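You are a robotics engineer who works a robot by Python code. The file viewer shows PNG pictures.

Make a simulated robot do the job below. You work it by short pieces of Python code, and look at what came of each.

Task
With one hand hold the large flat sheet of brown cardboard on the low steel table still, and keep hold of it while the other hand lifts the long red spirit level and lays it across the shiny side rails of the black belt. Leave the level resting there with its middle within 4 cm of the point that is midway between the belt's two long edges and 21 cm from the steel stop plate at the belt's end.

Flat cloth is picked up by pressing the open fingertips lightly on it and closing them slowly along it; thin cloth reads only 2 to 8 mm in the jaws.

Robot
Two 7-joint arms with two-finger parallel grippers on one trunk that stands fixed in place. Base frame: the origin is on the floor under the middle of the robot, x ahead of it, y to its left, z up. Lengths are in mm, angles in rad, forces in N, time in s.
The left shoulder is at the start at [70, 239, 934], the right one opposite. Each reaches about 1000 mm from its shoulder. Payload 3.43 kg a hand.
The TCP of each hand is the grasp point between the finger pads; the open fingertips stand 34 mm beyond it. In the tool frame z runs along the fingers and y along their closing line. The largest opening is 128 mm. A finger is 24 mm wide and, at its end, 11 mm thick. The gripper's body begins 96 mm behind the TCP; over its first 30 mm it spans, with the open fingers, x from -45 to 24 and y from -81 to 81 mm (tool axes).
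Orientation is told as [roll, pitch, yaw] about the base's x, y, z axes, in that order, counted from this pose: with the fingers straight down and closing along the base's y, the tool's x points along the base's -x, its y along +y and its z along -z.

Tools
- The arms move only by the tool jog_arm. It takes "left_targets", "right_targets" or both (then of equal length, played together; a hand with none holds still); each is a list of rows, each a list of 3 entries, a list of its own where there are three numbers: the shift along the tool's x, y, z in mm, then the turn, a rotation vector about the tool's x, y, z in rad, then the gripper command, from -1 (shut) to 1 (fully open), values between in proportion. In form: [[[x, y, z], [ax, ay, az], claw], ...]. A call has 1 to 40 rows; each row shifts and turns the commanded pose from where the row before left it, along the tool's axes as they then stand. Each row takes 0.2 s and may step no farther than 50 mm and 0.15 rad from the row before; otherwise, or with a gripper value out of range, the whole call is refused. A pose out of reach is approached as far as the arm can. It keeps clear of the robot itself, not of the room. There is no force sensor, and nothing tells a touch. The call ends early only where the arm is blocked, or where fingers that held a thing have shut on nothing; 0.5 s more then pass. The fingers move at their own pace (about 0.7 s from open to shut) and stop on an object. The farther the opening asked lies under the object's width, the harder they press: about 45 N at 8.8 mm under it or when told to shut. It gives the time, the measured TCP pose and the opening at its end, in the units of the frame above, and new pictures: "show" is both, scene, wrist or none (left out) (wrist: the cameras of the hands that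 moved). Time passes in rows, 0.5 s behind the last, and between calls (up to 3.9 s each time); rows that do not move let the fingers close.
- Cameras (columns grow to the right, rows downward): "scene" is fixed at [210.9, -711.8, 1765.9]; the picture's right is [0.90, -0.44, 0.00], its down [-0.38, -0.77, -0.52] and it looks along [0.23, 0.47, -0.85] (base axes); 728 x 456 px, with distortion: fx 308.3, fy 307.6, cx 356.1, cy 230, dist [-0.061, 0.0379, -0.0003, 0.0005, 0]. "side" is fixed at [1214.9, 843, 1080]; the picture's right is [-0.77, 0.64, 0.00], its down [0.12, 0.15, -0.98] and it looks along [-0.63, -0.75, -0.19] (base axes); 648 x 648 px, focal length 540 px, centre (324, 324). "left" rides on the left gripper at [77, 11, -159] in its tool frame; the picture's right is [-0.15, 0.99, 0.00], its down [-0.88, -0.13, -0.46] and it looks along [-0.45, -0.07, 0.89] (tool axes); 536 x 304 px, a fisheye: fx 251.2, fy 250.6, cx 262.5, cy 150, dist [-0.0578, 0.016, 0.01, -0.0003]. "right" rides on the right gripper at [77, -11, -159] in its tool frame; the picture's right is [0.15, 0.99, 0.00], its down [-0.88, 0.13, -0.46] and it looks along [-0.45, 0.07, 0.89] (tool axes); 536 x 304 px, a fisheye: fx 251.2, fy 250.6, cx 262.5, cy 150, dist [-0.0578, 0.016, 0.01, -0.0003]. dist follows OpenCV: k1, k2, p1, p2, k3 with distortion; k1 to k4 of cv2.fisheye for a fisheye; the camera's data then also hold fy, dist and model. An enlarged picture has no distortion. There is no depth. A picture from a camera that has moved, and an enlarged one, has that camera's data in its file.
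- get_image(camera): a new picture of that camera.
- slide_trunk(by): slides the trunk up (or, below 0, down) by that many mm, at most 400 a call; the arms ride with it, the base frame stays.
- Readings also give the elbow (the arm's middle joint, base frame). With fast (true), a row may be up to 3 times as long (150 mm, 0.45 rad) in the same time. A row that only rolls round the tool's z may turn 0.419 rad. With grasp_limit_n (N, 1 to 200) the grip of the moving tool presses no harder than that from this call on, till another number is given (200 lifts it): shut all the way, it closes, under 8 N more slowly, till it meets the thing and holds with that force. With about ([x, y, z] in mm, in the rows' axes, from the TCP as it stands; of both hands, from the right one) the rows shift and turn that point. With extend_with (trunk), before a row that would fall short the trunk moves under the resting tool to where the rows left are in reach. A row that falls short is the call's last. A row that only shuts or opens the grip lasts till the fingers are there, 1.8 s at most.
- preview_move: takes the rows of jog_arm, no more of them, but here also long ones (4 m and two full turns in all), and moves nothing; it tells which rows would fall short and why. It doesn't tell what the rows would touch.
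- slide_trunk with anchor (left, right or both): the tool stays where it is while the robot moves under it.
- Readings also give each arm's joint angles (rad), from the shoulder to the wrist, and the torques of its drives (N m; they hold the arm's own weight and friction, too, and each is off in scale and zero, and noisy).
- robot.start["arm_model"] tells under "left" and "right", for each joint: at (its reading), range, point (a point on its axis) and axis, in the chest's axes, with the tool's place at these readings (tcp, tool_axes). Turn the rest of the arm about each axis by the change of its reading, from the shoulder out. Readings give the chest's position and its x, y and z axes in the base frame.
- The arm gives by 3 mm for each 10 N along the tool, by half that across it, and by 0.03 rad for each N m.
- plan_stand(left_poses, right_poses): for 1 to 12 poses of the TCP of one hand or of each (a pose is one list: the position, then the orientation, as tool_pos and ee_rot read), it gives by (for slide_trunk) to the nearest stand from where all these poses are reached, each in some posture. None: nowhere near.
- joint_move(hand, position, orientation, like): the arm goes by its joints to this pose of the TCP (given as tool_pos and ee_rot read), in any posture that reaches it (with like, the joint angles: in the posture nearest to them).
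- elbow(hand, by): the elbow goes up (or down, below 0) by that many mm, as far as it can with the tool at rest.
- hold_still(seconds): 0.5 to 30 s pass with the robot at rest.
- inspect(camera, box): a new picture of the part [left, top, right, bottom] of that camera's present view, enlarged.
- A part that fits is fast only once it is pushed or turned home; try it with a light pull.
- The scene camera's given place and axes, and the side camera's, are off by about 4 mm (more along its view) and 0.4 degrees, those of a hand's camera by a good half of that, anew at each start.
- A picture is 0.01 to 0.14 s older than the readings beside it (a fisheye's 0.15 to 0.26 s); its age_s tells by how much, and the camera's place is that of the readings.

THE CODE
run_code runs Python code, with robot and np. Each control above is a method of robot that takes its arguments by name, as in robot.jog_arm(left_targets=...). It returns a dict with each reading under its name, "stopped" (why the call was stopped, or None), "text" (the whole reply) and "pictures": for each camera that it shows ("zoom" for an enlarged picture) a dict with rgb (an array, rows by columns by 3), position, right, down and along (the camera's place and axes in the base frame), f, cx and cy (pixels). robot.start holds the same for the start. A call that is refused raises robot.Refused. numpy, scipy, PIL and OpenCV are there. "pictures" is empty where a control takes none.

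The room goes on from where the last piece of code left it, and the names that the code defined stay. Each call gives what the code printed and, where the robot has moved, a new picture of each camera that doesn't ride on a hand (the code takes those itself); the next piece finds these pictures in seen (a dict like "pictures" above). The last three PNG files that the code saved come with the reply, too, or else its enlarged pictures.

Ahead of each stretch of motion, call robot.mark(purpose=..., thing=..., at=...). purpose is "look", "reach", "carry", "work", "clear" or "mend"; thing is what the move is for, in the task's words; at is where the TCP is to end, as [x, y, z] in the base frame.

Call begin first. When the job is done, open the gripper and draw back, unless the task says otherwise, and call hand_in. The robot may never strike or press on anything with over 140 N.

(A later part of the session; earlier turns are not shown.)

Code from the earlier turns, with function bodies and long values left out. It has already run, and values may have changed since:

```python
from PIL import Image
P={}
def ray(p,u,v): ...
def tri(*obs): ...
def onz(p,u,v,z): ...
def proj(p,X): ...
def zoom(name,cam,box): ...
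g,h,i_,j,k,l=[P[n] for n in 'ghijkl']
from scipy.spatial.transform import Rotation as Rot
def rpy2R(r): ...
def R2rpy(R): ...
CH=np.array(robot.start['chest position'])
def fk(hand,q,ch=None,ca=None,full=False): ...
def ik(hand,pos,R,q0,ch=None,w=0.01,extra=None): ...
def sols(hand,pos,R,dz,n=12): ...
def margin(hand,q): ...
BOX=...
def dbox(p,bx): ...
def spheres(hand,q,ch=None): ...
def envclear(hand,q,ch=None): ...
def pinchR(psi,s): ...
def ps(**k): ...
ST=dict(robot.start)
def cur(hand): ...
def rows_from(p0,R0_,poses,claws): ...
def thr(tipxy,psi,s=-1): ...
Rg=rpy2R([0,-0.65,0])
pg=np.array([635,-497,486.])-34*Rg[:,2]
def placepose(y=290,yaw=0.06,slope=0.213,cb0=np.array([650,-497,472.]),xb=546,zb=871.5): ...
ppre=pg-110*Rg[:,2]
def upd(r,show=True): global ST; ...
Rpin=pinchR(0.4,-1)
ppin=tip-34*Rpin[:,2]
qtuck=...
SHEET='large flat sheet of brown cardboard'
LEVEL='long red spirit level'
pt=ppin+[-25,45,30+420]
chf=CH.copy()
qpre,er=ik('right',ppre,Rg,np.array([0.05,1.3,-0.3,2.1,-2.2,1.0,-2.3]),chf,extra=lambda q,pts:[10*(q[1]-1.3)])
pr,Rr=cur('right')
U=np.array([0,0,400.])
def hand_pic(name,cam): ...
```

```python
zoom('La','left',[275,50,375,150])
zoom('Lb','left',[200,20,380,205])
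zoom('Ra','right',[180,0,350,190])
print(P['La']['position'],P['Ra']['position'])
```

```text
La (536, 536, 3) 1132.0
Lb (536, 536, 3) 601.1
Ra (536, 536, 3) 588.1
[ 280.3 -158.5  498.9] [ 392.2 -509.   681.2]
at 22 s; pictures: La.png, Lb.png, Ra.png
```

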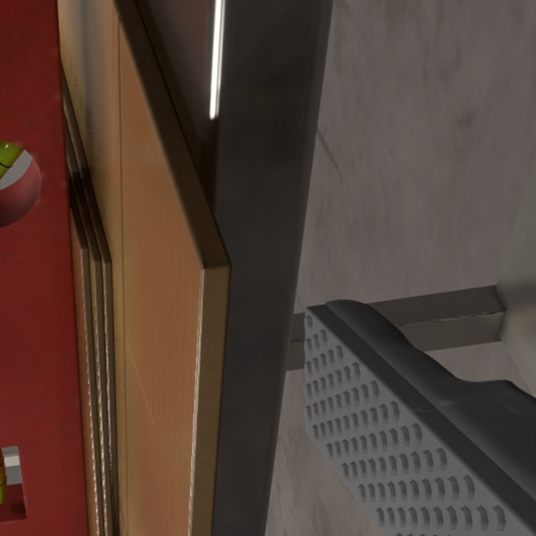

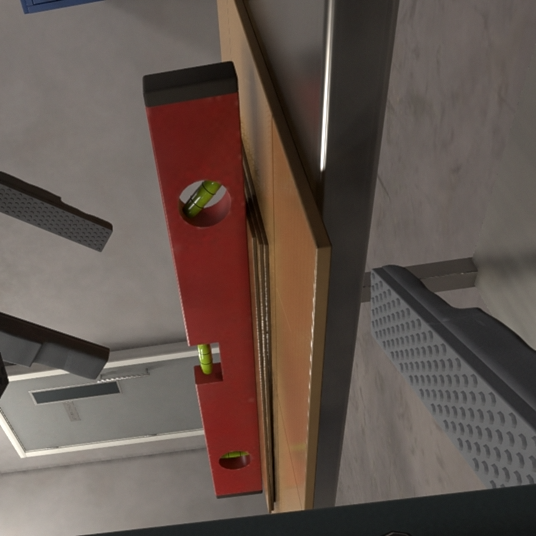

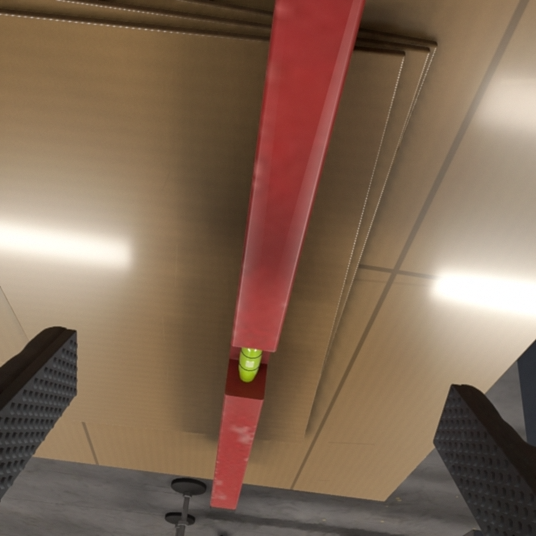

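```python
La,Lb,Ra=P['La'],P['Lb'],P['Ra']
def onax(p,u,v,ax,val):
    o,dd=ray(p,u,v);return (o+dd*(val-o[ax])/dd[ax]).round(1)
print('corner top',tri((La,203,267),(j,429,170),(k,386,209),(h,413,201)))
for uv in ((203,267),(230,264),(191,530),(211,530)): print(uv,onax(La,*uv,1,-328.5))
print('table top',onax(La,216,118,1,-368),'apron bottom',onax(La,305,200,1,-368))
print('notch near +y',tri((Lb,189,346),(Ra,276,351)),'far +y',tri((Lb,196,383),(Ra,264,399)),'end',tri((Lb,218,498),(Ra,237,510)))
for uv in ((146,88),(234,73),(189,346),(219,342),(196,383),(218,498),(262,492)): print(uv,onax(Lb,*uv,1,-488))
for uv in ((233,345),(276,351),(225,394),(264,399),(211,506),(237,510),(275,0),(365,0)): print(uv,onz(Ra,*uv,522))
pl,Rl=cur('left');pr,Rr=cur('right')
for sx in (12,-12):
    print('L finger',proj(La,pl+Rl@[sx,64.1,34]).round(0),'R fingers',proj(Ra,pr+Rr@[sx,64.1,34]).round(0),proj(Ra,pr+Rr@[sx,-64.1,34]).round(0),'R in L',proj(Lb,pr+Rr@[sx,-64.1,34]).round(0),proj(Lb,pr+Rr@[sx,75,34]).round(0))
zoom('Lc','left',[165,80,375,170])
for sx in (12,-12): print([proj(P['Lc'],pl+Rl@[sx,sy,34]).round(1) for sy in (-64.1,64.1)])
```

```text
corner top (array([ 418.1, -327.6,  458.5]), [2.6, 2.0, 1.1, 0.7])
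(203, 267) [ 415.5 -328.5  458.6]
(230, 264) [ 415.7 -328.5  453.6]
(191, 530) [ 492.3 -328.5  458.6]
(211, 530) [ 493.3 -328.5  453.8]
table top [ 409.8 -368.   448.1] apron bottom [ 432.9 -368.   427.7]
notch near +y (array([ 622.7, -488.2,  520. ]), [2.6, 2.6]) far +y (array([ 668.7, -488.3,  520.1]), [3.0, 3.0]) end (array([ 862.8, -486.7,  518.8]), [3.0, 3.0])
(146, 88) [ 420.3 -488.   516.2]
(234, 73) [ 420.2 -488.   469. ]
(189, 346) [ 620. -488.  518.]
(219, 342) [ 620.2 -488.   494.3]
(196, 383) [ 665.4 -488.   517.7]
(218, 498) [ 861.8 -488.   516.2]
(262, 492) [ 860.4 -488.   468.1]
(233, 345) [ 623.7 -507.4  522. ]
(276, 351) [ 623.7 -486.9  522. ]
(225, 394) [ 670.8 -508.1  522. ]
(264, 399) [ 670.5 -486.7  522. ]
(211, 506) [ 859.3 -507.2  522. ]
(237, 510) [ 861.5 -485.3  522. ]
(275, 0) [ 475.1 -508.8  522. ]
(365, 0) [ 471.5 -487.3  522. ]
L finger [299. 319.] R fingers [444. 375.] [ 73. 323.] R in L [113. 236.] [110. 364.]
L finger [300. 445.] R fingers [425. 435.] [ 73. 388.] R in L [101. 258.] [ 95. 386.]
Lc (536, 536, 3) 576.0
[array([ 64.2, 276.2]), array([426.7, 224.7])]
[array([ 82.6, 335.3]), array([427.1, 288.9])]
at 22 s; pictures: Lc.png
```

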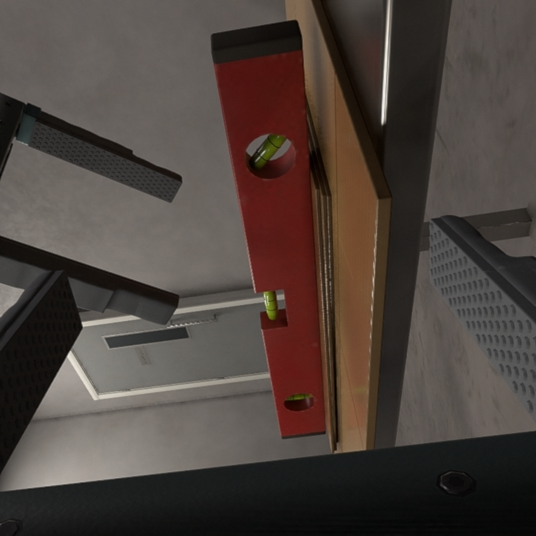

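```python
from scipy.spatial.transform import Slerp
from scipy.special import comb
def claw(w): return w/64-1
def ease(t): return t*t*(3-2*t)
def bez(C,t):
    n=len(C)-1;return sum(comb(n,kk)*t**kk*(1-t)**(n-kk)*np.array(C[kk],float) for kk in range(n+1))
def slerp(Ra_,Rb_,t): return Ra_@Rot.from_rotvec(t*Rot.from_matrix(Ra_.T@Rb_).as_rotvec()).as_matrix()
tip=np.array([452,-353,457.0]);ppin=tip-34*Rpin[:,2]
pl,Rl=cur('left');N=8
C=[pl,[pl[0],pl[1],462],ppin-25*Rpin[:,2],ppin]
ts=ease(np.arange(1,N+1)/N)
W=[(bez(C,t),slerp(Rl,Rpin,t)) for t in ts]
ws=[128,112,90,68,48,34,28,28]
for w_,x in zip(ws,W): print(x[0].round(1),w_)
rows=rows_from(pl,Rl,W,[claw(x) for x in ws])
print(robot.preview_move(left_targets=rows)['text'])
robot.mark(purpose='reach',thing=SHEET,at=[float(x) for x in ppin])
r=upd(robot.jog_arm(left_targets=rows))
zoom('Ld','left',[215,60,335,180])
```

```text
[ 413.1 -274.6  504. ] 128
[ 414.1 -276.2  490.4] 112
[ 417.1 -281.   476.1] 90
[ 422.2 -289.5  465.5] 68
[ 428.3 -300.3  459.7] 48
[ 433.8 -310.9  457.5] 34
[ 437.5 -318.7  457. ] 28
[ 438.8 -321.7  457. ] 28
every row is in reach
time: 24.3
left_tool_pos: [439.2, -322.6, 455.6]
left_ee_rot: [-1.572, 0.002, 0.398]
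left_gripper_width: 28.4
left_joint angles: [0.141, -0.119, -0.934, 1.306, 1.97, -0.257, -0.365]
left_joint torques: [11.17, -13.01, 3.35, 9.39, 0.22, -0.54, -0.03]
left_elbow: [147.1, 163.0, 516.8]
right_tool_pos: [549.1, -497.3, 599.3]
right_ee_rot: [0.005, -0.647, 0.001]
right_gripper_width: 128.2
right_joint angles: [0.033, 1.316, -0.251, 2.096, -2.3, 0.986, -2.442]
right_joint torques: [12.27, 22.39, 8.55, 1.27, -0.41, -0.33, -0.09]
right_elbow: [105.9, -652.5, 820.8]
left joints allow a turn about the tool's z of: [0.0, -4.014]
trunk travel left (down, up): [-414.0, 526.0]
chest position: [2.1, -2.3, 933.4]
chest axes: [[1.0, 0.0, -0.0021], [0.0, 1.0, 0.0025], [0.0021, -0.0025, 1.0]]
Ld (536, 536, 3) 1035.6
at 24 s; pictures: scene, side, Ld.png
```

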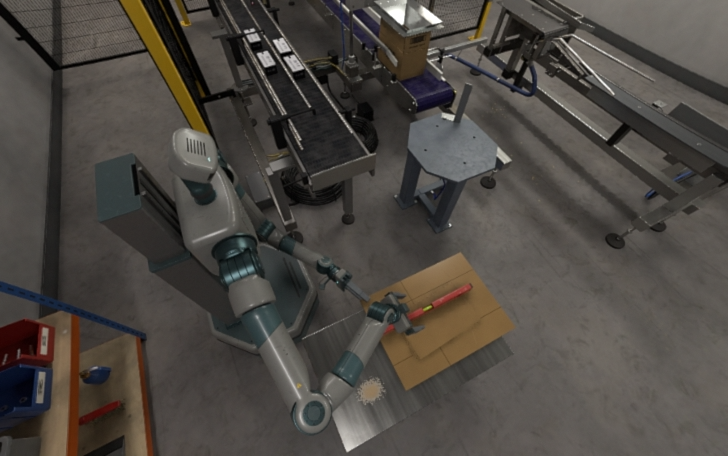

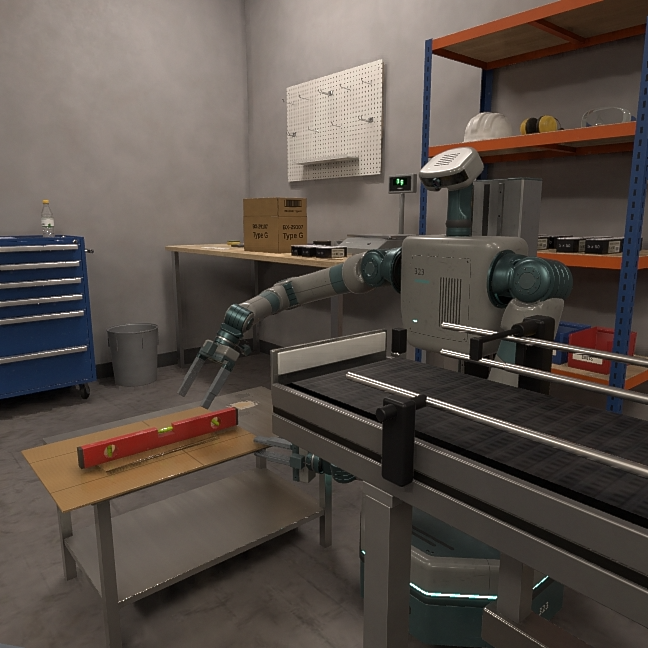

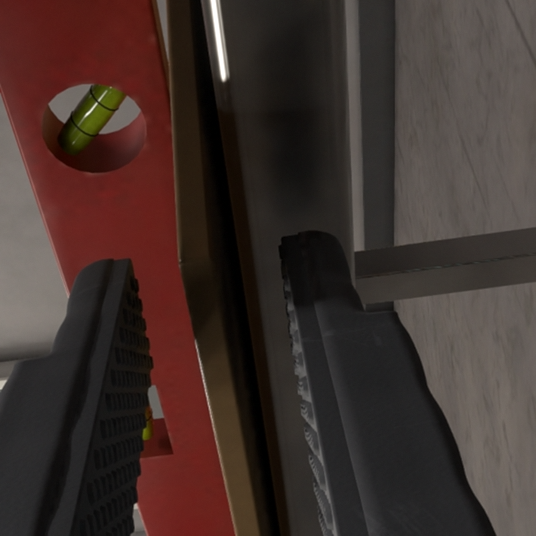

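```python
Ld=P['Ld'];pl,Rl=cur('left')
for uv in ((181,264),(211,261),(233,530),(258,530)): print(uv,onax(Ld,*uv,1,-328))
print([proj(Ld,pl+Rl@[12,sy,34]).round(1) for sy in (-14.2,14.2)],Ld['position'],pl+Rl@[77,11,-159])
print(tri((Ld,181,264),(La,203,267)))
zoom('pinS','side',[225,410,305,480])
```

```text
(181, 264) [ 415.6 -328.   457.2]
(211, 261) [ 415.9 -328.   452.4]
(233, 530) [ 492.7 -328.   457.8]
(258, 530) [ 493.8 -328.   452.5]
[array([131.5, 265.1]), array([274.7, 245. ])] [ 306.  -204.6  445. ] [ 306.57866453 -205.89199599  444.56264626]
(array([ 418.8, -332.1,  457.7]), [0.4, 0.4])
pinS (648, 648, 3) 4373.5
at 24 s; pictures: pinS.png
```

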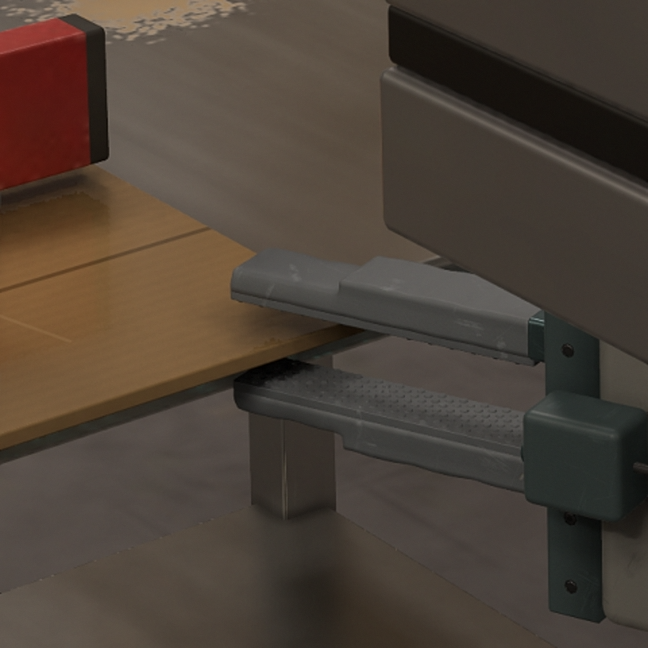

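```python
robot.mark(purpose='work',thing=SHEET,at=[float(x) for x in ppin])
r=upd(robot.jog_arm(left_targets=[[[0,0,0],[0,0,0],-1]],grasp_limit_n=30))
zoom('pinS2','side',[10,370,310,540])
if 1.0<ST['left_gripper_width']<7:
    pr,Rr=ppre.copy(),Rg.copy()
    pg=np.array([625,-499.5,484.])-34*Rg[:,2]
    N=8;ts=ease(np.arange(1,N+1)/N)
    W=[(pr+(pg-pr)*t,Rg) for t in ts]
    rows=rows_from(pr,Rr,W,[claw(x) for x in (110,90,70,56,50,50,50,50)])
    robot.mark(purpose='reach',thing=LEVEL,at=[float(x) for x in pg])
    r=upd(robot.jog_arm(right_targets=rows))
    zoom('Rb','right',[190,40,340,190])
    zoom('gS','side',[130,380,230,470])
```

```text
time: 25.9
left_tool_pos: [439.3, -322.3, 455.8]
left_ee_rot: [-1.57, 0.002, 0.398]
left_gripper_width: 5.4
left_joint angles: [0.143, -0.115, -0.939, 1.309, 1.967, -0.25, -0.356]
left_joint torques: [9.86, -12.3, 2.36, 10.24, 0.31, -0.86, -0.19]
left_elbow: [148.8, 164.0, 518.5]
right_tool_pos: [549.2, -497.3, 599.3]
right_ee_rot: [0.005, -0.647, 0.002]
right_gripper_width: 128.2
right_joint angles: [0.033, 1.316, -0.251, 2.096, -2.3, 0.986, -2.442]
right_joint torques: [11.22, 21.95, 8.67, 1.17, -0.46, -0.34, -0.07]
right_elbow: [105.9, -652.5, 820.8]
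left joints allow a turn about the tool's z of: [0.0, -4.014]
trunk travel left (down, up): [-414.0, 526.0]
chest position: [2.2, -2.4, 933.4]
chest axes: [[1.0, 0.0001, -0.0022], [-0.0001, 1.0, 0.0025], [0.0022, -0.0025, 1.0]]
pinS2 (648, 648, 3) 1166.3
time: 28.6
left_tool_pos: [439.0, -322.4, 455.8]
left_ee_rot: [-1.57, 0.002, 0.398]
left_gripper_width: 5.4
left_joint angles: [0.143, -0.115, -0.939, 1.309, 1.965, -0.25, -0.358]
left_joint torques: [10.97, -11.34, 2.57, 9.69, 0.39, -0.37, 0.17]
left_elbow: [149.9, 161.4, 515.8]
right_tool_pos: [603.9, -500.7, 510.1]
right_ee_rot: [0.002, -0.65, 0.003]
right_gripper_width: 49.6
right_joint angles: [0.199, 1.077, -0.41, 1.831, -2.393, 0.946, -2.618]
right_joint torques: [13.82, 20.6, 8.7, 2.68, -0.43, -0.32, -0.05]
right_elbow: [140.9, -610.2, 729.7]
right joints allow a turn about the tool's z of: [6.283, -0.524]
trunk travel left (down, up): [-414.0, 526.0]
chest position: [2.2, -2.2, 933.4]
chest axes: [[1.0, 0.0, -0.0023], [0.0, 1.0, 0.0024], [0.0023, -0.0024, 1.0]]
Rb (536, 536, 3) 796.4
gS (648, 648, 3) 3498.8
at 29 s; pictures: scene, side, pinS2.png, Rb.png, gS.png
```

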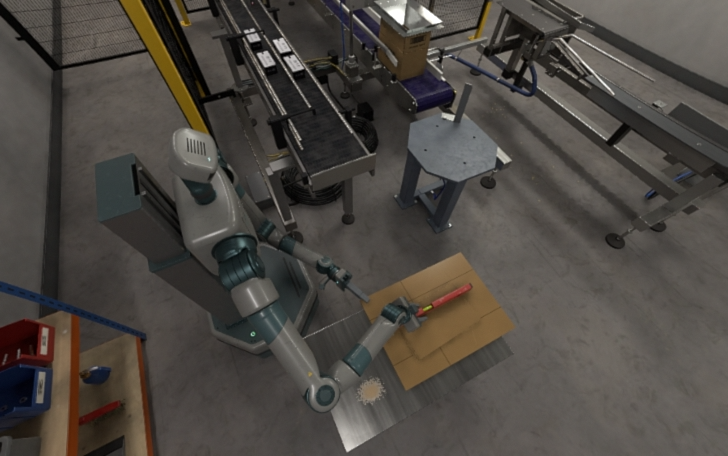

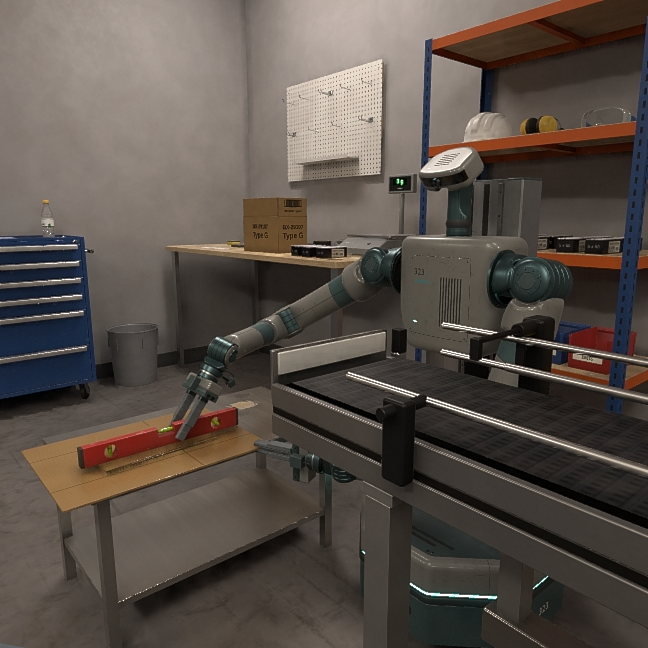

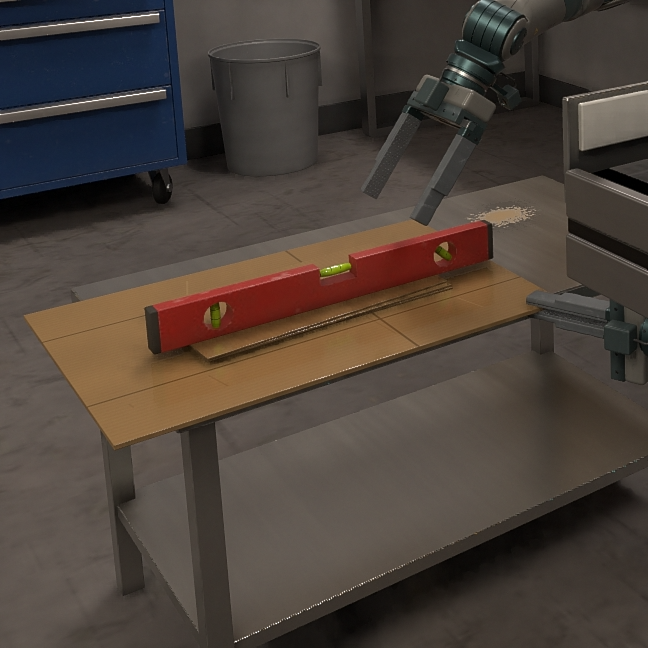

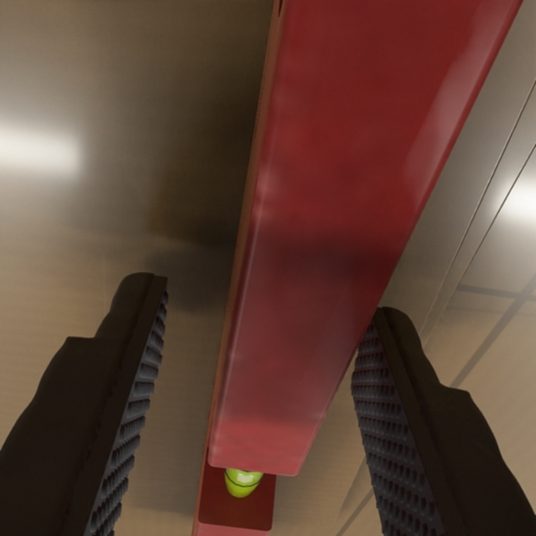

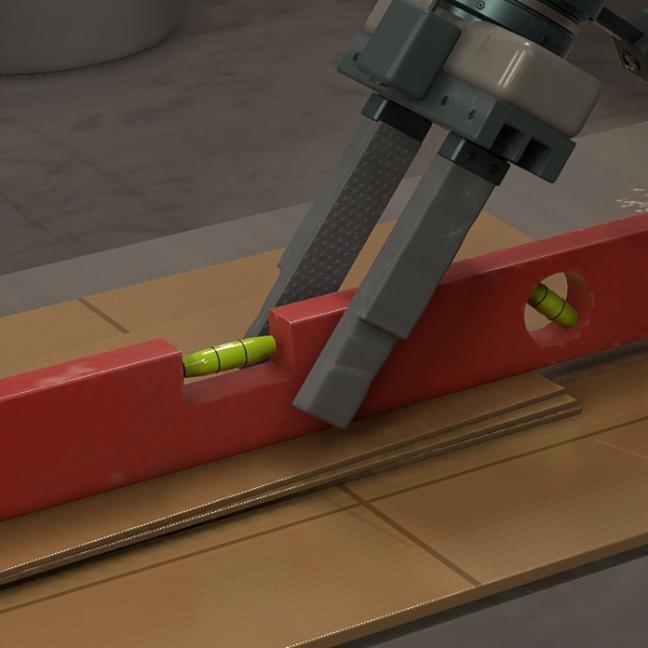

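```python
r=upd(robot.jog_arm(right_targets=[[[0,0,0],[0,0,0],-1]]))
pgm,Rgm=cur('right')
cb0=np.array([644,pgm[1],469.5])
lev_t=Rgm.T@(cb0-pgm);lev_R=Rgm.T   # level bottom centre and axes in the tool frame
LP=np.array([[x,y,z] for x in np.linspace(-225,225,46) for y in (-11,11) for z in (0,49)])
def levpts(p,R): return p+R@lev_t+LP@(R@lev_R).T
def place(y=288,yaw=0.08,slope=0.214,xb=545,zb=870.5):
    T=Rot.from_euler('y',slope).as_matrix()@Rot.from_euler('z',yaw).as_matrix()
    R=T@lev_R.T;return np.array([xb,y,zb])-R@lev_t,R
pp,Rp=place()
from scipy.interpolate import BSpline
def spline(C,N,prof=None):
    C=np.array(C,float);n=len(C);kk=min(3,n-1);kn=np.r_[[0]*kk,np.linspace(0,1,n-kk+1),[1]*kk]
    X=BSpline(kn,C,kk)(np.linspace(0,1,1000));s=np.r_[0,np.cumsum(np.linalg.norm(np.diff(X,axis=0),axis=1))]
    v=np.minimum(1,np.minimum((np.arange(N)+0.6)/6,(N-np.arange(N)-0.4)/8)) if prof is None else prof
    u=np.cumsum(v)/v.sum()
    return np.array([np.interp(u*s[-1],s,X[:,a_]) for a_ in range(3)]).T,u
X,u=spline([pg,pg+[0,0,150],[575,-400,860],[535,-130,975],[522,120,972],pp+[0,-40,36],pp+[0,0,20]],36)
Wc=[(x,slerp(Rg,Rp,ease(np.clip((t-0.1)/0.8,0,1)))) for x,t in zip(X,u)]
rows=rows_from(pg,Rg,Wc,-1)
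SL=spheres('left',ST['left_joint angles']);q=np.array(ST['right_joint angles'])
for (x,R),row in zip(Wc,rows):
    pts=levpts(x,R);cl={k_:dbox(pts,v).min() for k_,v in BOX.items()};k_=min(cl,key=cl.get)
    q,er=ik('right',x,R,q,CH,w=1)
    print(x.round(0),round(np.linalg.norm(row[0])),k_,round(cl[k_]),'left',round((np.linalg.norm(pts[:,None]-SL[None,:,:3],axis=2)-SL[:,3]).min()),q.round(2),envclear('right',q))
print(robot.preview_move(right_targets=rows_from(pg,Rg,Wc+[(pp,Rp)],-1))['text'])
zoom('Rc','right',[190,40,340,190])
```

```text
time: 29.1
left_tool_pos: [439.0, -322.4, 455.8]
left_ee_rot: [-1.57, 0.002, 0.398]
left_gripper_width: 5.4
left_joint angles: [0.143, -0.115, -0.939, 1.309, 1.965, -0.25, -0.356]
left_joint torques: [10.66, -11.68, 2.55, 9.74, 0.38, -0.51, 0.03]
left_elbow: [149.9, 161.4, 515.8]
right_tool_pos: [604.1, -501.0, 510.5]
right_ee_rot: [0.004, -0.65, 0.003]
right_gripper_width: 21.6
right_joint angles: [0.201, 1.079, -0.41, 1.829, -2.389, 0.946, -2.62]
right_joint torques: [15.07, 21.02, 9.02, 1.95, -0.44, -0.56, -0.09]
right_elbow: [139.7, -611.1, 728.6]
right joints allow a turn about the tool's z of: [6.283, -0.524]
trunk travel left (down, up): [-414.0, 526.0]
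chest position: [2.2, -2.2, 933.4]
chest axes: [[1.0, 0.0, -0.0023], [0.0, 1.0, 0.0024], [0.0023, -0.0024, 1.0]]
[ 604. -499.  515.] 4 table 17 left 241 [ 0.21  1.08 -0.41  1.83 -2.39  0.95 -2.62] ('table', 107)
[ 604. -499.  524.] 10 table 26 left 241 [ 0.21  1.09 -0.41  1.84 -2.38  0.97 -2.61] ('table', 117)
[ 604. -499.  540.] 16 table 42 left 240 [ 0.22  1.11 -0.4   1.87 -2.36  0.99 -2.61] ('table', 133)
[ 604. -498.  562.] 22 table 64 left 239 [ 0.24  1.13 -0.39  1.9  -2.33  1.03 -2.6 ] ('table', 154)
[ 603. -495.  589.] 28 table 91 left 238 [ 0.27  1.16 -0.37  1.94 -2.3   1.08 -2.58] ('table', 182)
[ 601. -489.  623.] 34 table 125 left 239 [ 0.32  1.18 -0.36  1.99 -2.26  1.14 -2.56] ('table', 215)
[ 599. -481.  658.] 36 table 159 left 242 [ 0.38  1.2  -0.35  2.03 -2.22  1.22 -2.55] ('table', 251)
[ 596. -469.  692.] 36 table 193 left 246 [ 0.45  1.2  -0.35  2.08 -2.18  1.31 -2.53] ('table', 272)
[ 593. -455.  725.] 36 table 224 left 253 [ 0.54  1.18 -0.35  2.12 -2.14  1.42 -2.5 ] ('table', 277)
[ 588. -438.  757.] 36 table 254 left 261 [ 0.65  1.16 -0.37  2.15 -2.1   1.53 -2.48] ('table', 281)
[ 584. -418.  786.] 36 table 281 left 270 [ 0.76  1.11 -0.39  2.18 -2.07  1.65 -2.44] ('table', 284)
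[ 579. -395.  814.] 36 table 306 left 280 [ 0.87  1.06 -0.42  2.2  -2.03  1.76 -2.39] ('table', 289)
[ 574. -369.  839.] 36 table 329 left 290 [ 0.98  0.99 -0.45  2.22 -2.    1.87 -2.33] ('table', 297)
[ 569. -342.  862.] 36 table 349 left 301 [ 1.09  0.92 -0.48  2.23 -1.96  1.97 -2.26] ('table', 308)
[ 563. -313.  883.] 36 table 369 left 313 [ 1.22  0.88 -0.58  2.24 -1.9   2.01 -2.16] ('plate', 320)
[ 559. -282.  901.] 36 plate 343 left 325 [ 1.35  0.85 -0.71  2.23 -1.83  2.01 -2.06] ('plate', 300)
[ 554. -250.  917.] 36 plate 309 left 337 [ 1.47  0.8  -0.81  2.22 -1.78  2.01 -1.96] ('plate', 280)
[ 549. -217.  931.] 36 plate 276 left 350 [ 1.56  0.73 -0.88  2.21 -1.73  2.01 -1.88] ('plate', 262)
[ 545. -183.  943.] 36 plate 241 left 362 [ 1.63  0.66 -0.94  2.18 -1.69  2.01 -1.8 ] ('plate', 244)
[ 541. -148.  952.] 36 plate 206 left 374 [ 1.68  0.58 -0.98  2.15 -1.66  2.01 -1.74] ('plate', 228)
[ 537. -113.  959.] 36 plate 172 left 370 [ 1.72  0.5  -1.02  2.11 -1.65  2.01 -1.68] ('plate', 214)
[534. -77. 965.] 36 plate 137 left 343 [ 1.75  0.42 -1.04  2.07 -1.64  2.01 -1.63] ('plate', 202)
[531. -41. 969.] 36 plate 102 left 318 [ 1.77  0.33 -1.06  2.02 -1.64  2.01 -1.6 ] ('plate', 194)
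[529.  -5. 971.] 36 plate 70 left 293 [ 1.78  0.25 -1.08  1.96 -1.65  2.   -1.57] ('plate', 189)
[527.  31. 971.] 36 plate 44 left 270 [ 1.8   0.17 -1.1   1.9  -1.66  2.   -1.55] ('plate', 187)
[525.  67. 970.] 36 plate 37 left 248 [ 1.81  0.09 -1.12  1.83 -1.68  1.98 -1.54] ('plate', 186)
[523. 103. 969.] 36 plate 36 left 229 [ 1.82  0.02 -1.14  1.76 -1.7   1.97 -1.53] ('nrail', 169)
[521. 139. 966.] 36 plate 57 left 212 [ 1.83 -0.06 -1.16  1.68 -1.72  1.95 -1.54] ('nrail', 153)
[519. 174. 963.] 34 belt 78 left 200 [ 1.84 -0.14 -1.18  1.6  -1.74  1.93 -1.54] ('nrail', 142)
[517. 203. 959.] 30 nrail 52 left 192 [ 1.85 -0.2  -1.19  1.52 -1.76  1.91 -1.56] ('nrail', 136)
[516. 228. 955.] 25 nrail 34 left 188 [ 1.85 -0.25 -1.21  1.45 -1.78  1.89 -1.57] ('nrail', 132)
[516. 249. 950.] 21 nrail 27 left 186 [ 1.86 -0.3  -1.22  1.4  -1.8   1.88 -1.58] ('nbr', 123)
[515. 264. 946.] 16 nrail 23 left 186 [ 1.86 -0.33 -1.23  1.35 -1.81  1.86 -1.59] ('nbr', 112)
[515. 275. 942.] 12 nrail 19 left 186 [ 1.86 -0.36 -1.23  1.31 -1.82  1.85 -1.6 ] ('nbr', 105)
[515. 282. 940.] 7 nrail 17 left 186 [ 1.86 -0.38 -1.24  1.29 -1.82  1.84 -1.61] ('nbr', 100)
[515. 285. 939.] 3 nrail 16 left 186 [ 1.86 -0.38 -1.24  1.28 -1.82  1.84 -1.61] ('nbr', 98)
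every row is in reach
Rc (536, 536, 3) 796.4
at 29 s; pictures: scene, side, Rc.png
```

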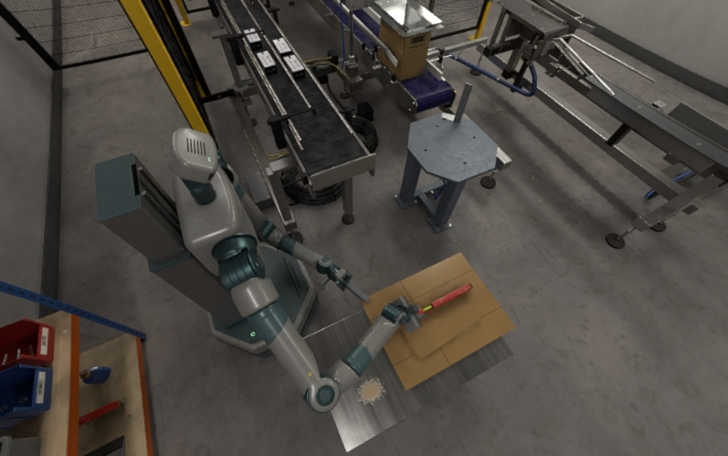

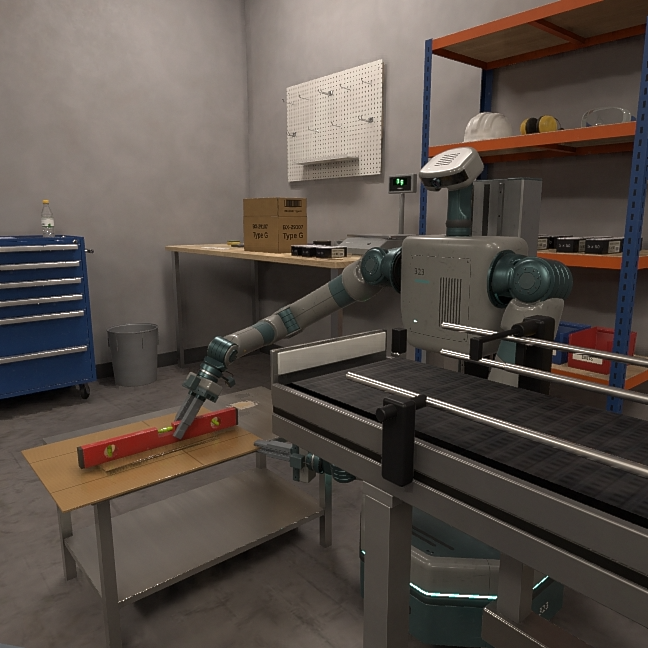

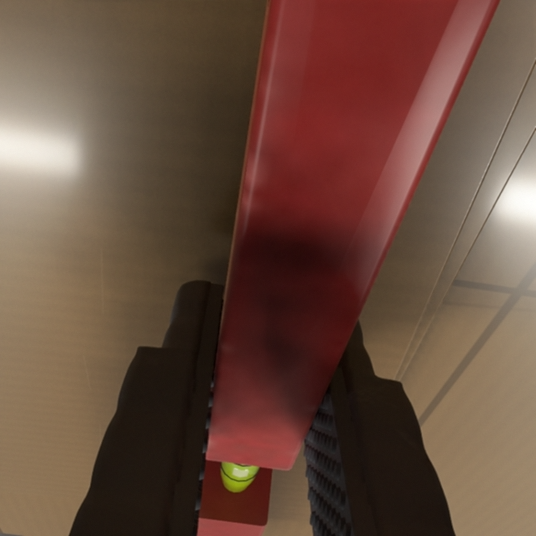

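```python
robot.mark(purpose='carry',thing=LEVEL,at=[float(x) for x in pp])
plift=pg+[2,2,70]
W=[(pg+(plift-pg)*t,Rg) for t in ease(np.arange(1,6)/5)]
r=upd(robot.jog_arm(right_targets=rows_from(pg,Rg,W,-1)))
zoom('Rd','right',[190,40,340,190])
zoom('liftS','side',[10,370,310,540])
```

```text
time: 30.7
left_tool_pos: [439.1, -322.4, 455.8]
left_ee_rot: [-1.57, 0.002, 0.398]
left_gripper_width: 5.4
left_joint angles: [0.141, -0.117, -0.935, 1.307, 1.967, -0.253, -0.361]
left_joint torques: [9.88, -11.73, 2.49, 9.66, 0.29, -0.21, 0.05]
left_elbow: [148.1, 165.3, 517.8]
right_tool_pos: [605.9, -497.9, 580.4]
right_ee_rot: [0.006, -0.643, 0.0]
right_gripper_width: 21.6
right_joint angles: [0.267, 1.145, -0.37, 1.923, -2.297, 1.072, -2.602]
right_joint torques: [17.97, 21.96, 10.9, 2.85, -0.7, -1.12, -0.1]
right_elbow: [149.9, -626.6, 761.7]
right joints allow a turn about the tool's z of: [6.283, -0.524]
trunk travel left (down, up): [-414.0, 526.0]
chest position: [2.5, -2.4, 933.9]
chest axes: [[1.0, 0.0, -0.0027], [0.0, 1.0, 0.0027], [0.0027, -0.0027, 1.0]]
Rd (536, 536, 3) 796.4
liftS (648, 648, 3) 1166.3
at 31 s; pictures: scene, side, Rd.png, liftS.png
```

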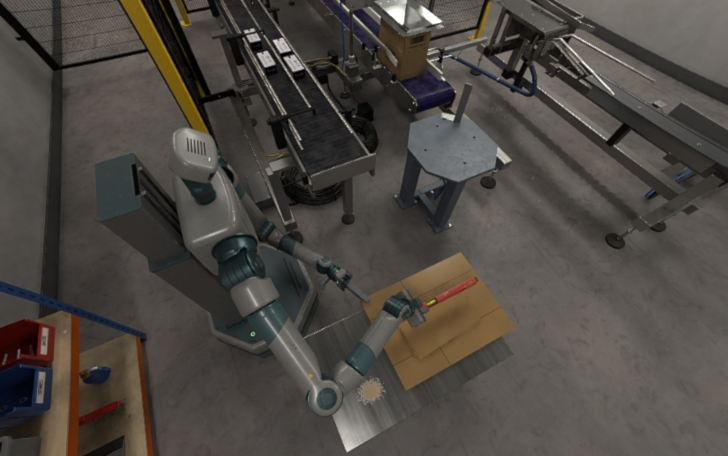

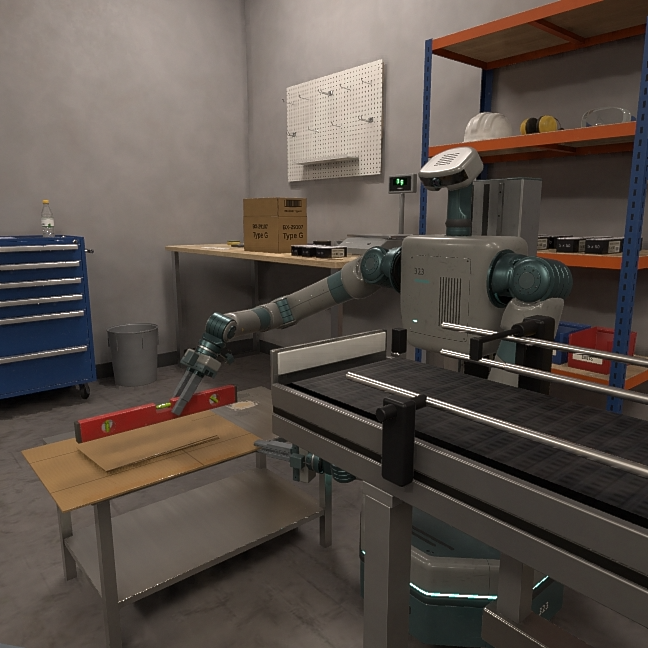

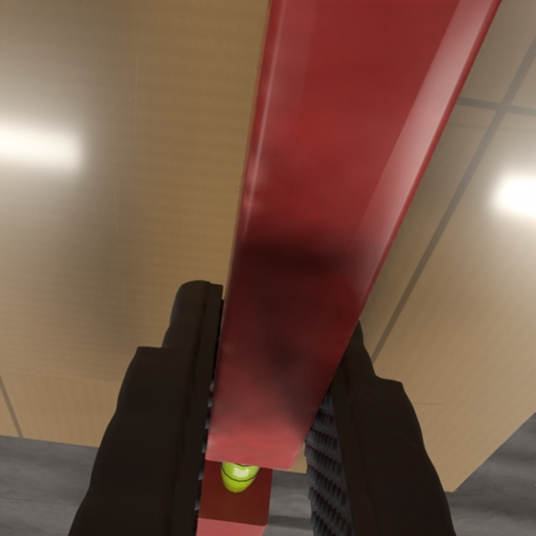

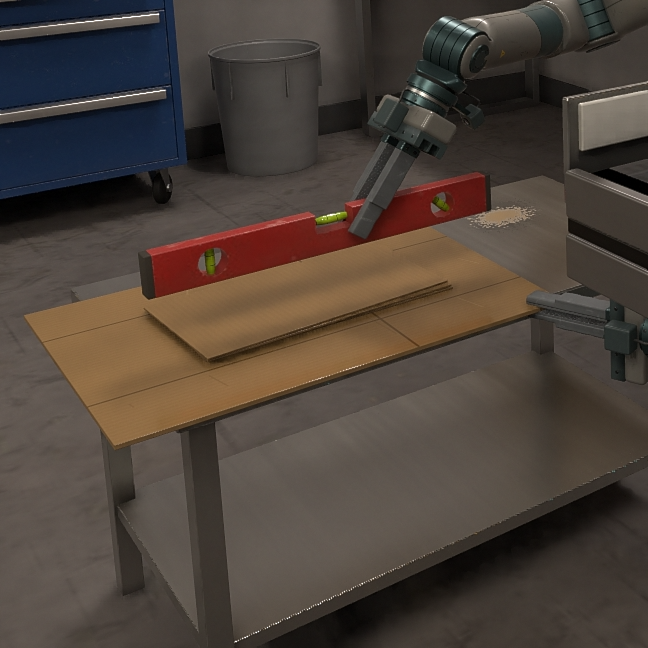

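```python
pab=pp+[0,0,20]
X,u=spline([plift,plift+[8,10,120],[630,-390,860],[615,-130,970],[548,120,968],pp+[5,-40,35],pab],34)
Wc=[(x,slerp(Rg,Rp,ease(np.clip((t-0.05)/0.9,0,1)))) for x,t in zip(X,u)]
rows=rows_from(plift,Rg,Wc,-1)
q=np.array(ST['right_joint angles']);mc=[];qs=[]
for (x,R) in Wc:
    pts=levpts(x,R);mc.append(round(min(dbox(pts,v).min() for v in BOX.values())));q,er=ik('right',x,R,q,CH,w=1);qs.append(q)
print(mc,np.max(qs,0).round(2),np.min(qs,0).round(2),max(np.linalg.norm(x[0]) for x in rows))
pv=robot.preview_move(right_targets=rows_from(plift,Rg,Wc+[(pp,Rp)],-1))['text'];print(pv)
if pv.startswith('every') and min(mc)>12:
    r=upd(robot.jog_arm(right_targets=rows))
    print(pab,R2rpy(Rp))
    zoom('abS','side',[290,260,530,430])
    zoom('abC','scene',[265,80,385,190])
    hand_pic('R3','right')
```

```text
[87, 96, 112, 134, 161, 192, 225, 255, 283, 308, 330, 351, 371, 343, 309, 276, 241, 207, 173, 139, 106, 75, 50, 42, 39, 58, 80, 54, 35, 27, 23, 19, 17, 16] [ 1.82  1.17 -0.36  2.08 -1.78  2.01 -1.6 ] [ 0.27 -0.4  -1.19  1.28 -2.3   1.07 -2.6 ] 36.53357813411966
every row is in reach
time: 38.9
left_tool_pos: [440.0, -322.5, 456.0]
left_ee_rot: [-1.571, 0.003, 0.394]
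left_gripper_width: 5.4
left_joint angles: [0.145, -0.115, -0.939, 1.307, 1.953, -0.253, -0.346]
left_joint torques: [10.91, -13.28, 4.15, 10.25, 0.53, -0.35, -0.03]
left_elbow: [149.0, 165.1, 517.6]
right_tool_pos: [516.1, 283.9, 939.9]
right_ee_rot: [0.025, -0.435, 0.071]
right_gripper_width: 21.6
right_joint angles: [2.03, -0.344, -1.436, 1.288, -1.59, 1.644, -1.574]
right_joint torques: [26.17, 10.18, 8.36, -4.46, -1.12, 0.1, -0.02]
right_elbow: [419.1, -63.2, 1109.5]
right joints allow a turn about the tool's z of: [4.538, -1.396]
trunk travel left (down, up): [-414.0, 526.0]
chest position: [3.1, 0.0, 933.6]
chest axes: [[1.0, 0.0, -0.0034], [0.0, 1.0, -0.0007], [0.0034, 0.0007, 1.0]]
[514.84203396 284.81140371 939.01123517] [ 0.02343066 -0.43664217  0.07289704]
abS (648, 648, 3) 1457.8
abC (453, 728, 3) 1240.9
at 39 s; pictures: scene, side, abS.png, abC.png, R3.png
```

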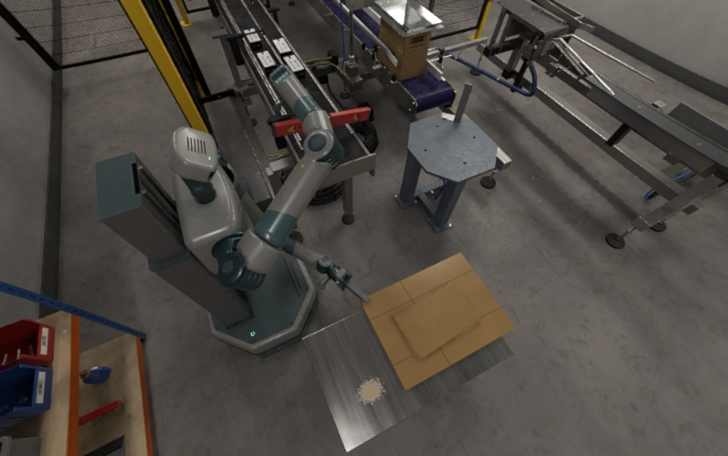

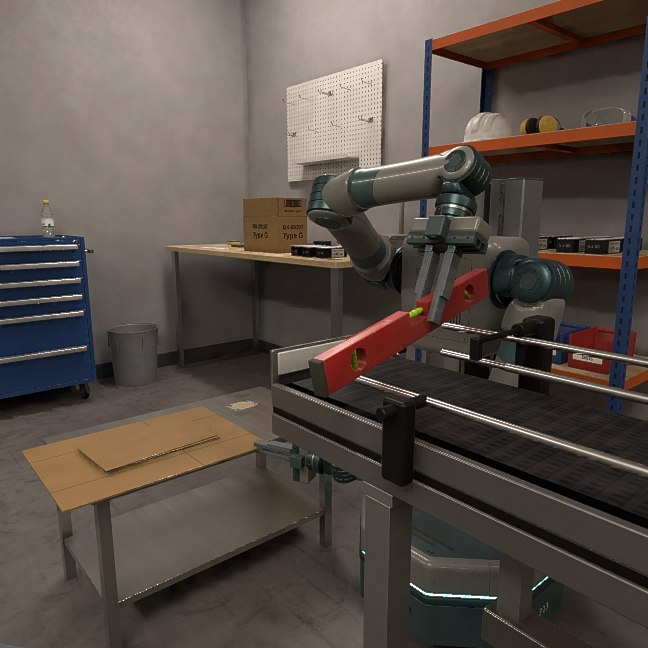

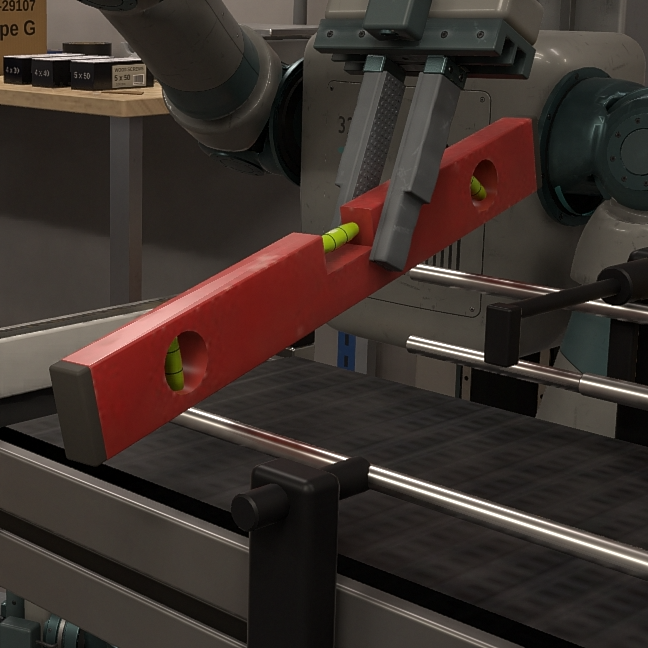

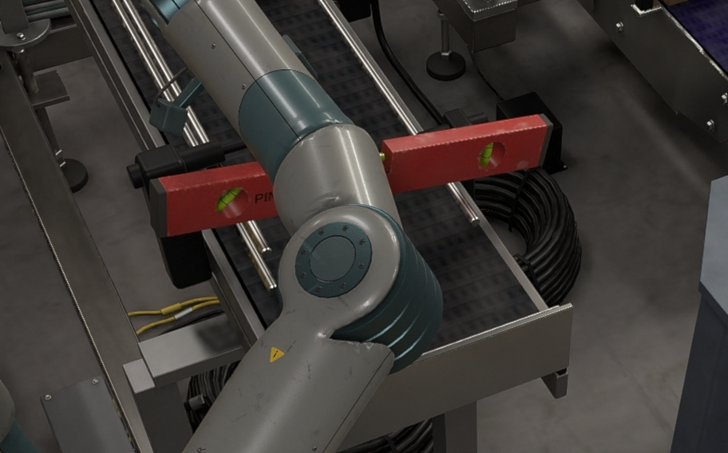

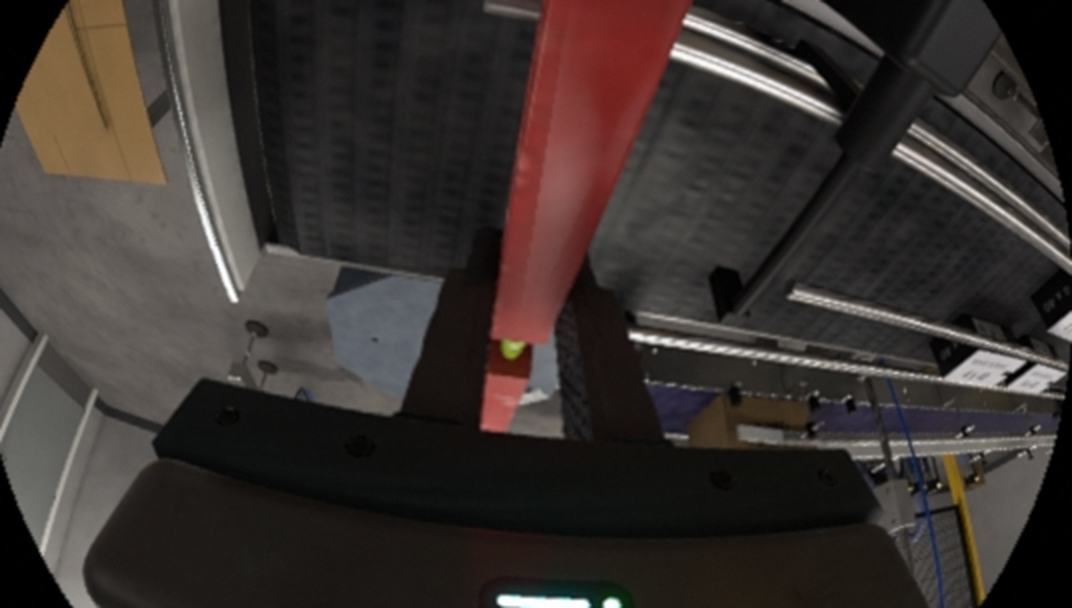

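```python
abS,abC=P['abS'],P['abC']
pr,Rr=cur('right');T=Rr@lev_R;c0=pr+Rr@lev_t
print('far top +y',tri((abS,76,367),(abC,546,114)),(c0+T@[225,11,49]).round(1))
print('far top -y',tri((abS,50,361),(abC,554,124)),(c0+T@[225,-11,49]).round(1))
print('far bottom -y',tri((abS,66,458),(abC,543,166)),(c0+T@[225,-11,0]).round(1))
print('near top +y',tri((abS,538,119),(abC,149,180)),(c0+T@[-225,11,49]).round(1))
print('notch far top +y',tri((abS,322,236),(abC,383,141)),(c0+T@[23,11,49]).round(1))
zoom('n1','side',[420,260,520,360])
zoom('n2','side',[300,330,400,420])
zoom('Re','right',[190,40,340,190])
```

```text
far top +y (array([782.3, 312.9, 895.1]), [1.5, 1.5]) [774.9 315.8 891.4]
far top -y (array([783. , 294.3, 894.6]), [1.0, 1.0]) [776.6 293.8 891. ]
far bottom -y (array([772.8, 295.1, 842.5]), [0.3, 0.3]) [766.1 293.9 843.1]
near top +y (array([346.1, 279.9, 987.9]), [1.6, 1.6]) [336.7 280.2 987.4]
notch far top +y (array([587.4, 299.3, 936.1]), [0.1, 0.1]) [578.2 299.8 934.5]
n1 (648, 648, 3) 3498.8
n2 (648, 648, 3) 3498.8
Re (536, 536, 3) 796.4
at 39 s; pictures: n1.png, n2.png, Re.png
```

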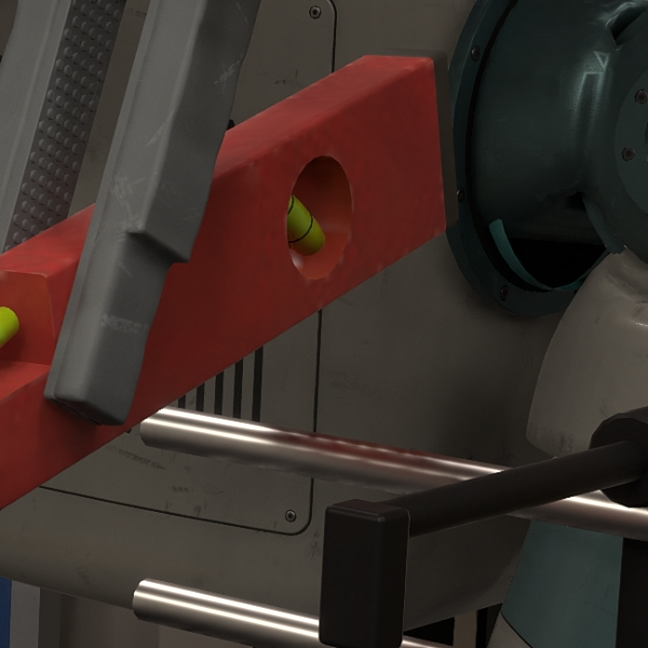

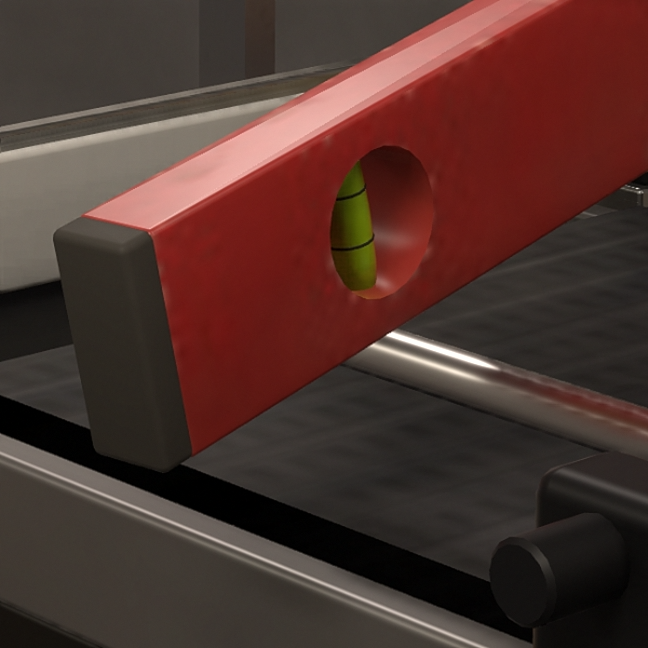

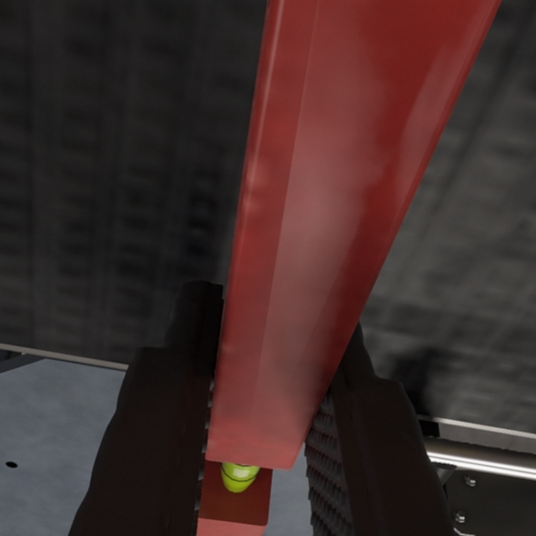

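```python
def onplane(p,u,v,p0,n):
    o,dd=ray(p,u,v);return o+dd*((np.array(p0)-o)@n)/(dd@n)
nf=T[:,1];p0=[587.4,299.3,936.1]
E=np.array([onplane(P['n1'],445,233,p0,nf),onplane(P['n1'],250,354,p0,nf),onplane(P['n1'],0,509,p0,nf),onplane(P['n2'],192,456,p0,nf),onplane(P['n2'],647,172,p0,nf)])
print(E.round(1));co=np.polyfit(E[:,0],E[:,2],1);print('slope',np.arctan(co[0]),'rails',np.arctan((839.2-888.8)/(669-436.2)))
for x,z in ((436.2,888.8),(669,839.2)): print('gap',np.polyval(co,x)-z-6/np.cos(0.21))
print('height',np.linalg.norm(onplane(P['n2'],192,456,p0,nf)-onplane(P['n2'],151,232,p0,nf)))
for yy in (0,4,8):
    print(yy,robot.preview_move(right_targets=rows_from(pab,Rp,[(pp+[-7,yy,2],Rp)],-1))['text'])
```

```text
[[346.2 280.7 937.2]
 [446.9 288.9 914.9]
 [558.1 297.9 890.3]
 [761.8 314.4 844.1]
 [609.7 302.1 878.1]]
slope -0.2205968269621191 rails -0.20991962484152218
gap 22.302639473007304
gap 19.69812948581867
height 51.30948089103085
0 every row is in reach
4 every row is in reach
8 every row is in reach
at 39 s; pictures: scene, side
```

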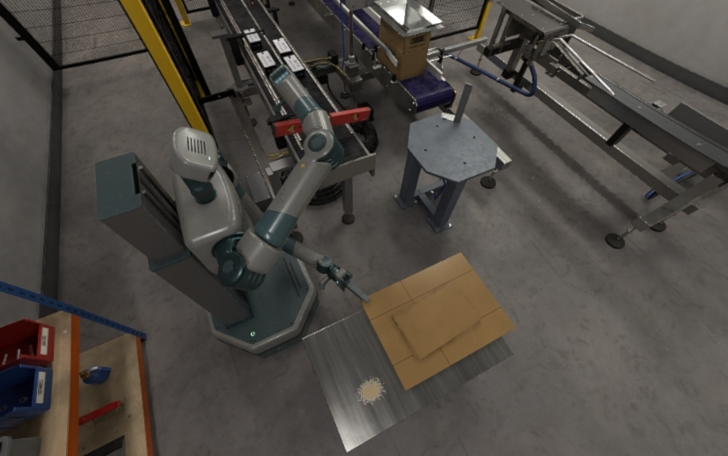

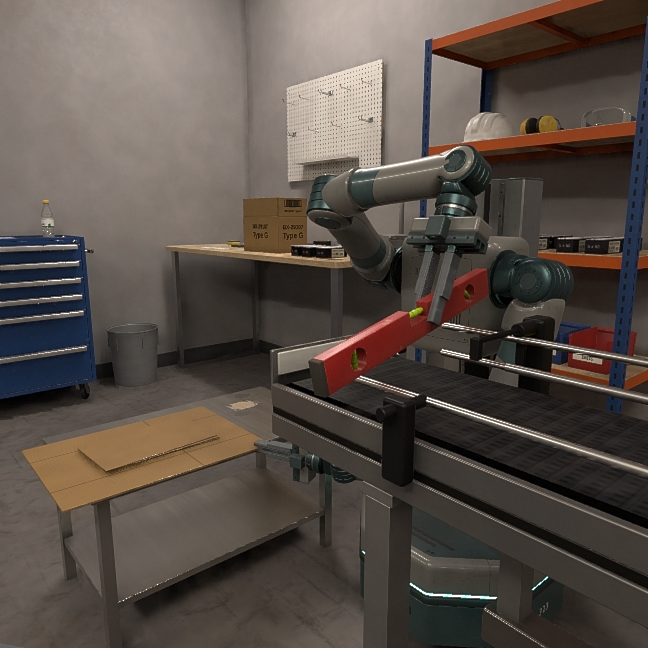

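```python
pset=pab+[-7,6,-20.7];Rset=Rot.from_euler('y',-0.008).as_matrix()@Rp
ts=[0.12,0.35,0.6,0.8,0.92,0.98,1]
W=[(pab+(pset-pab)*np.array([min(1,t*1.25),min(1,t*1.25),t]),slerp(Rp,Rset,min(1,t*1.25))) for t in ts]
robot.mark(purpose='carry',thing=LEVEL,at=[float(x) for x in pset])
r=upd(robot.jog_arm(right_targets=rows_from(pab,Rp,W,-1)))
print(pset,R2rpy(Rset))
zoom('n3','side',[420,275,500,355])
zoom('n4','side',[305,340,395,420])
zoom('Rf','right',[190,40,340,190])
```

```text
time: 40.7
left_tool_pos: [440.0, -322.6, 456.1]
left_ee_rot: [-1.571, 0.003, 0.394]
left_gripper_width: 5.4
left_joint angles: [0.145, -0.117, -0.937, 1.307, 1.953, -0.253, -0.346]
left_joint torques: [10.71, -12.48, 3.14, 10.59, 0.41, -0.3, -0.14]
left_elbow: [149.4, 163.9, 518.4]
right_tool_pos: [508.8, 290.2, 918.2]
right_ee_rot: [0.024, -0.445, 0.073]
right_gripper_width: 21.6
right_joint angles: [2.009, -0.356, -1.459, 1.321, -1.609, 1.625, -1.532]
right_joint torques: [25.61, 9.04, 8.5, -4.38, -0.85, 0.25, -0.13]
right_elbow: [421.8, -57.9, 1102.4]
right joints allow a turn about the tool's z of: [4.538, -1.396]
trunk travel left (down, up): [-414.0, 526.0]
chest position: [3.0, -0.1, 933.7]
chest axes: [[1.0, 0.0, -0.0033], [0.0, 1.0, -0.0006], [0.0033, 0.0006, 1.0]]
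[507.84203396 290.81140371 918.31123517] [ 0.02278526 -0.44462085  0.07317231]
n3 (648, 648, 3) 4373.5
n4 (648, 648, 3) 3887.6
Rf (536, 536, 3) 796.4
at 41 s; pictures: scene, side, n3.png, n4.png, Rf.png
```

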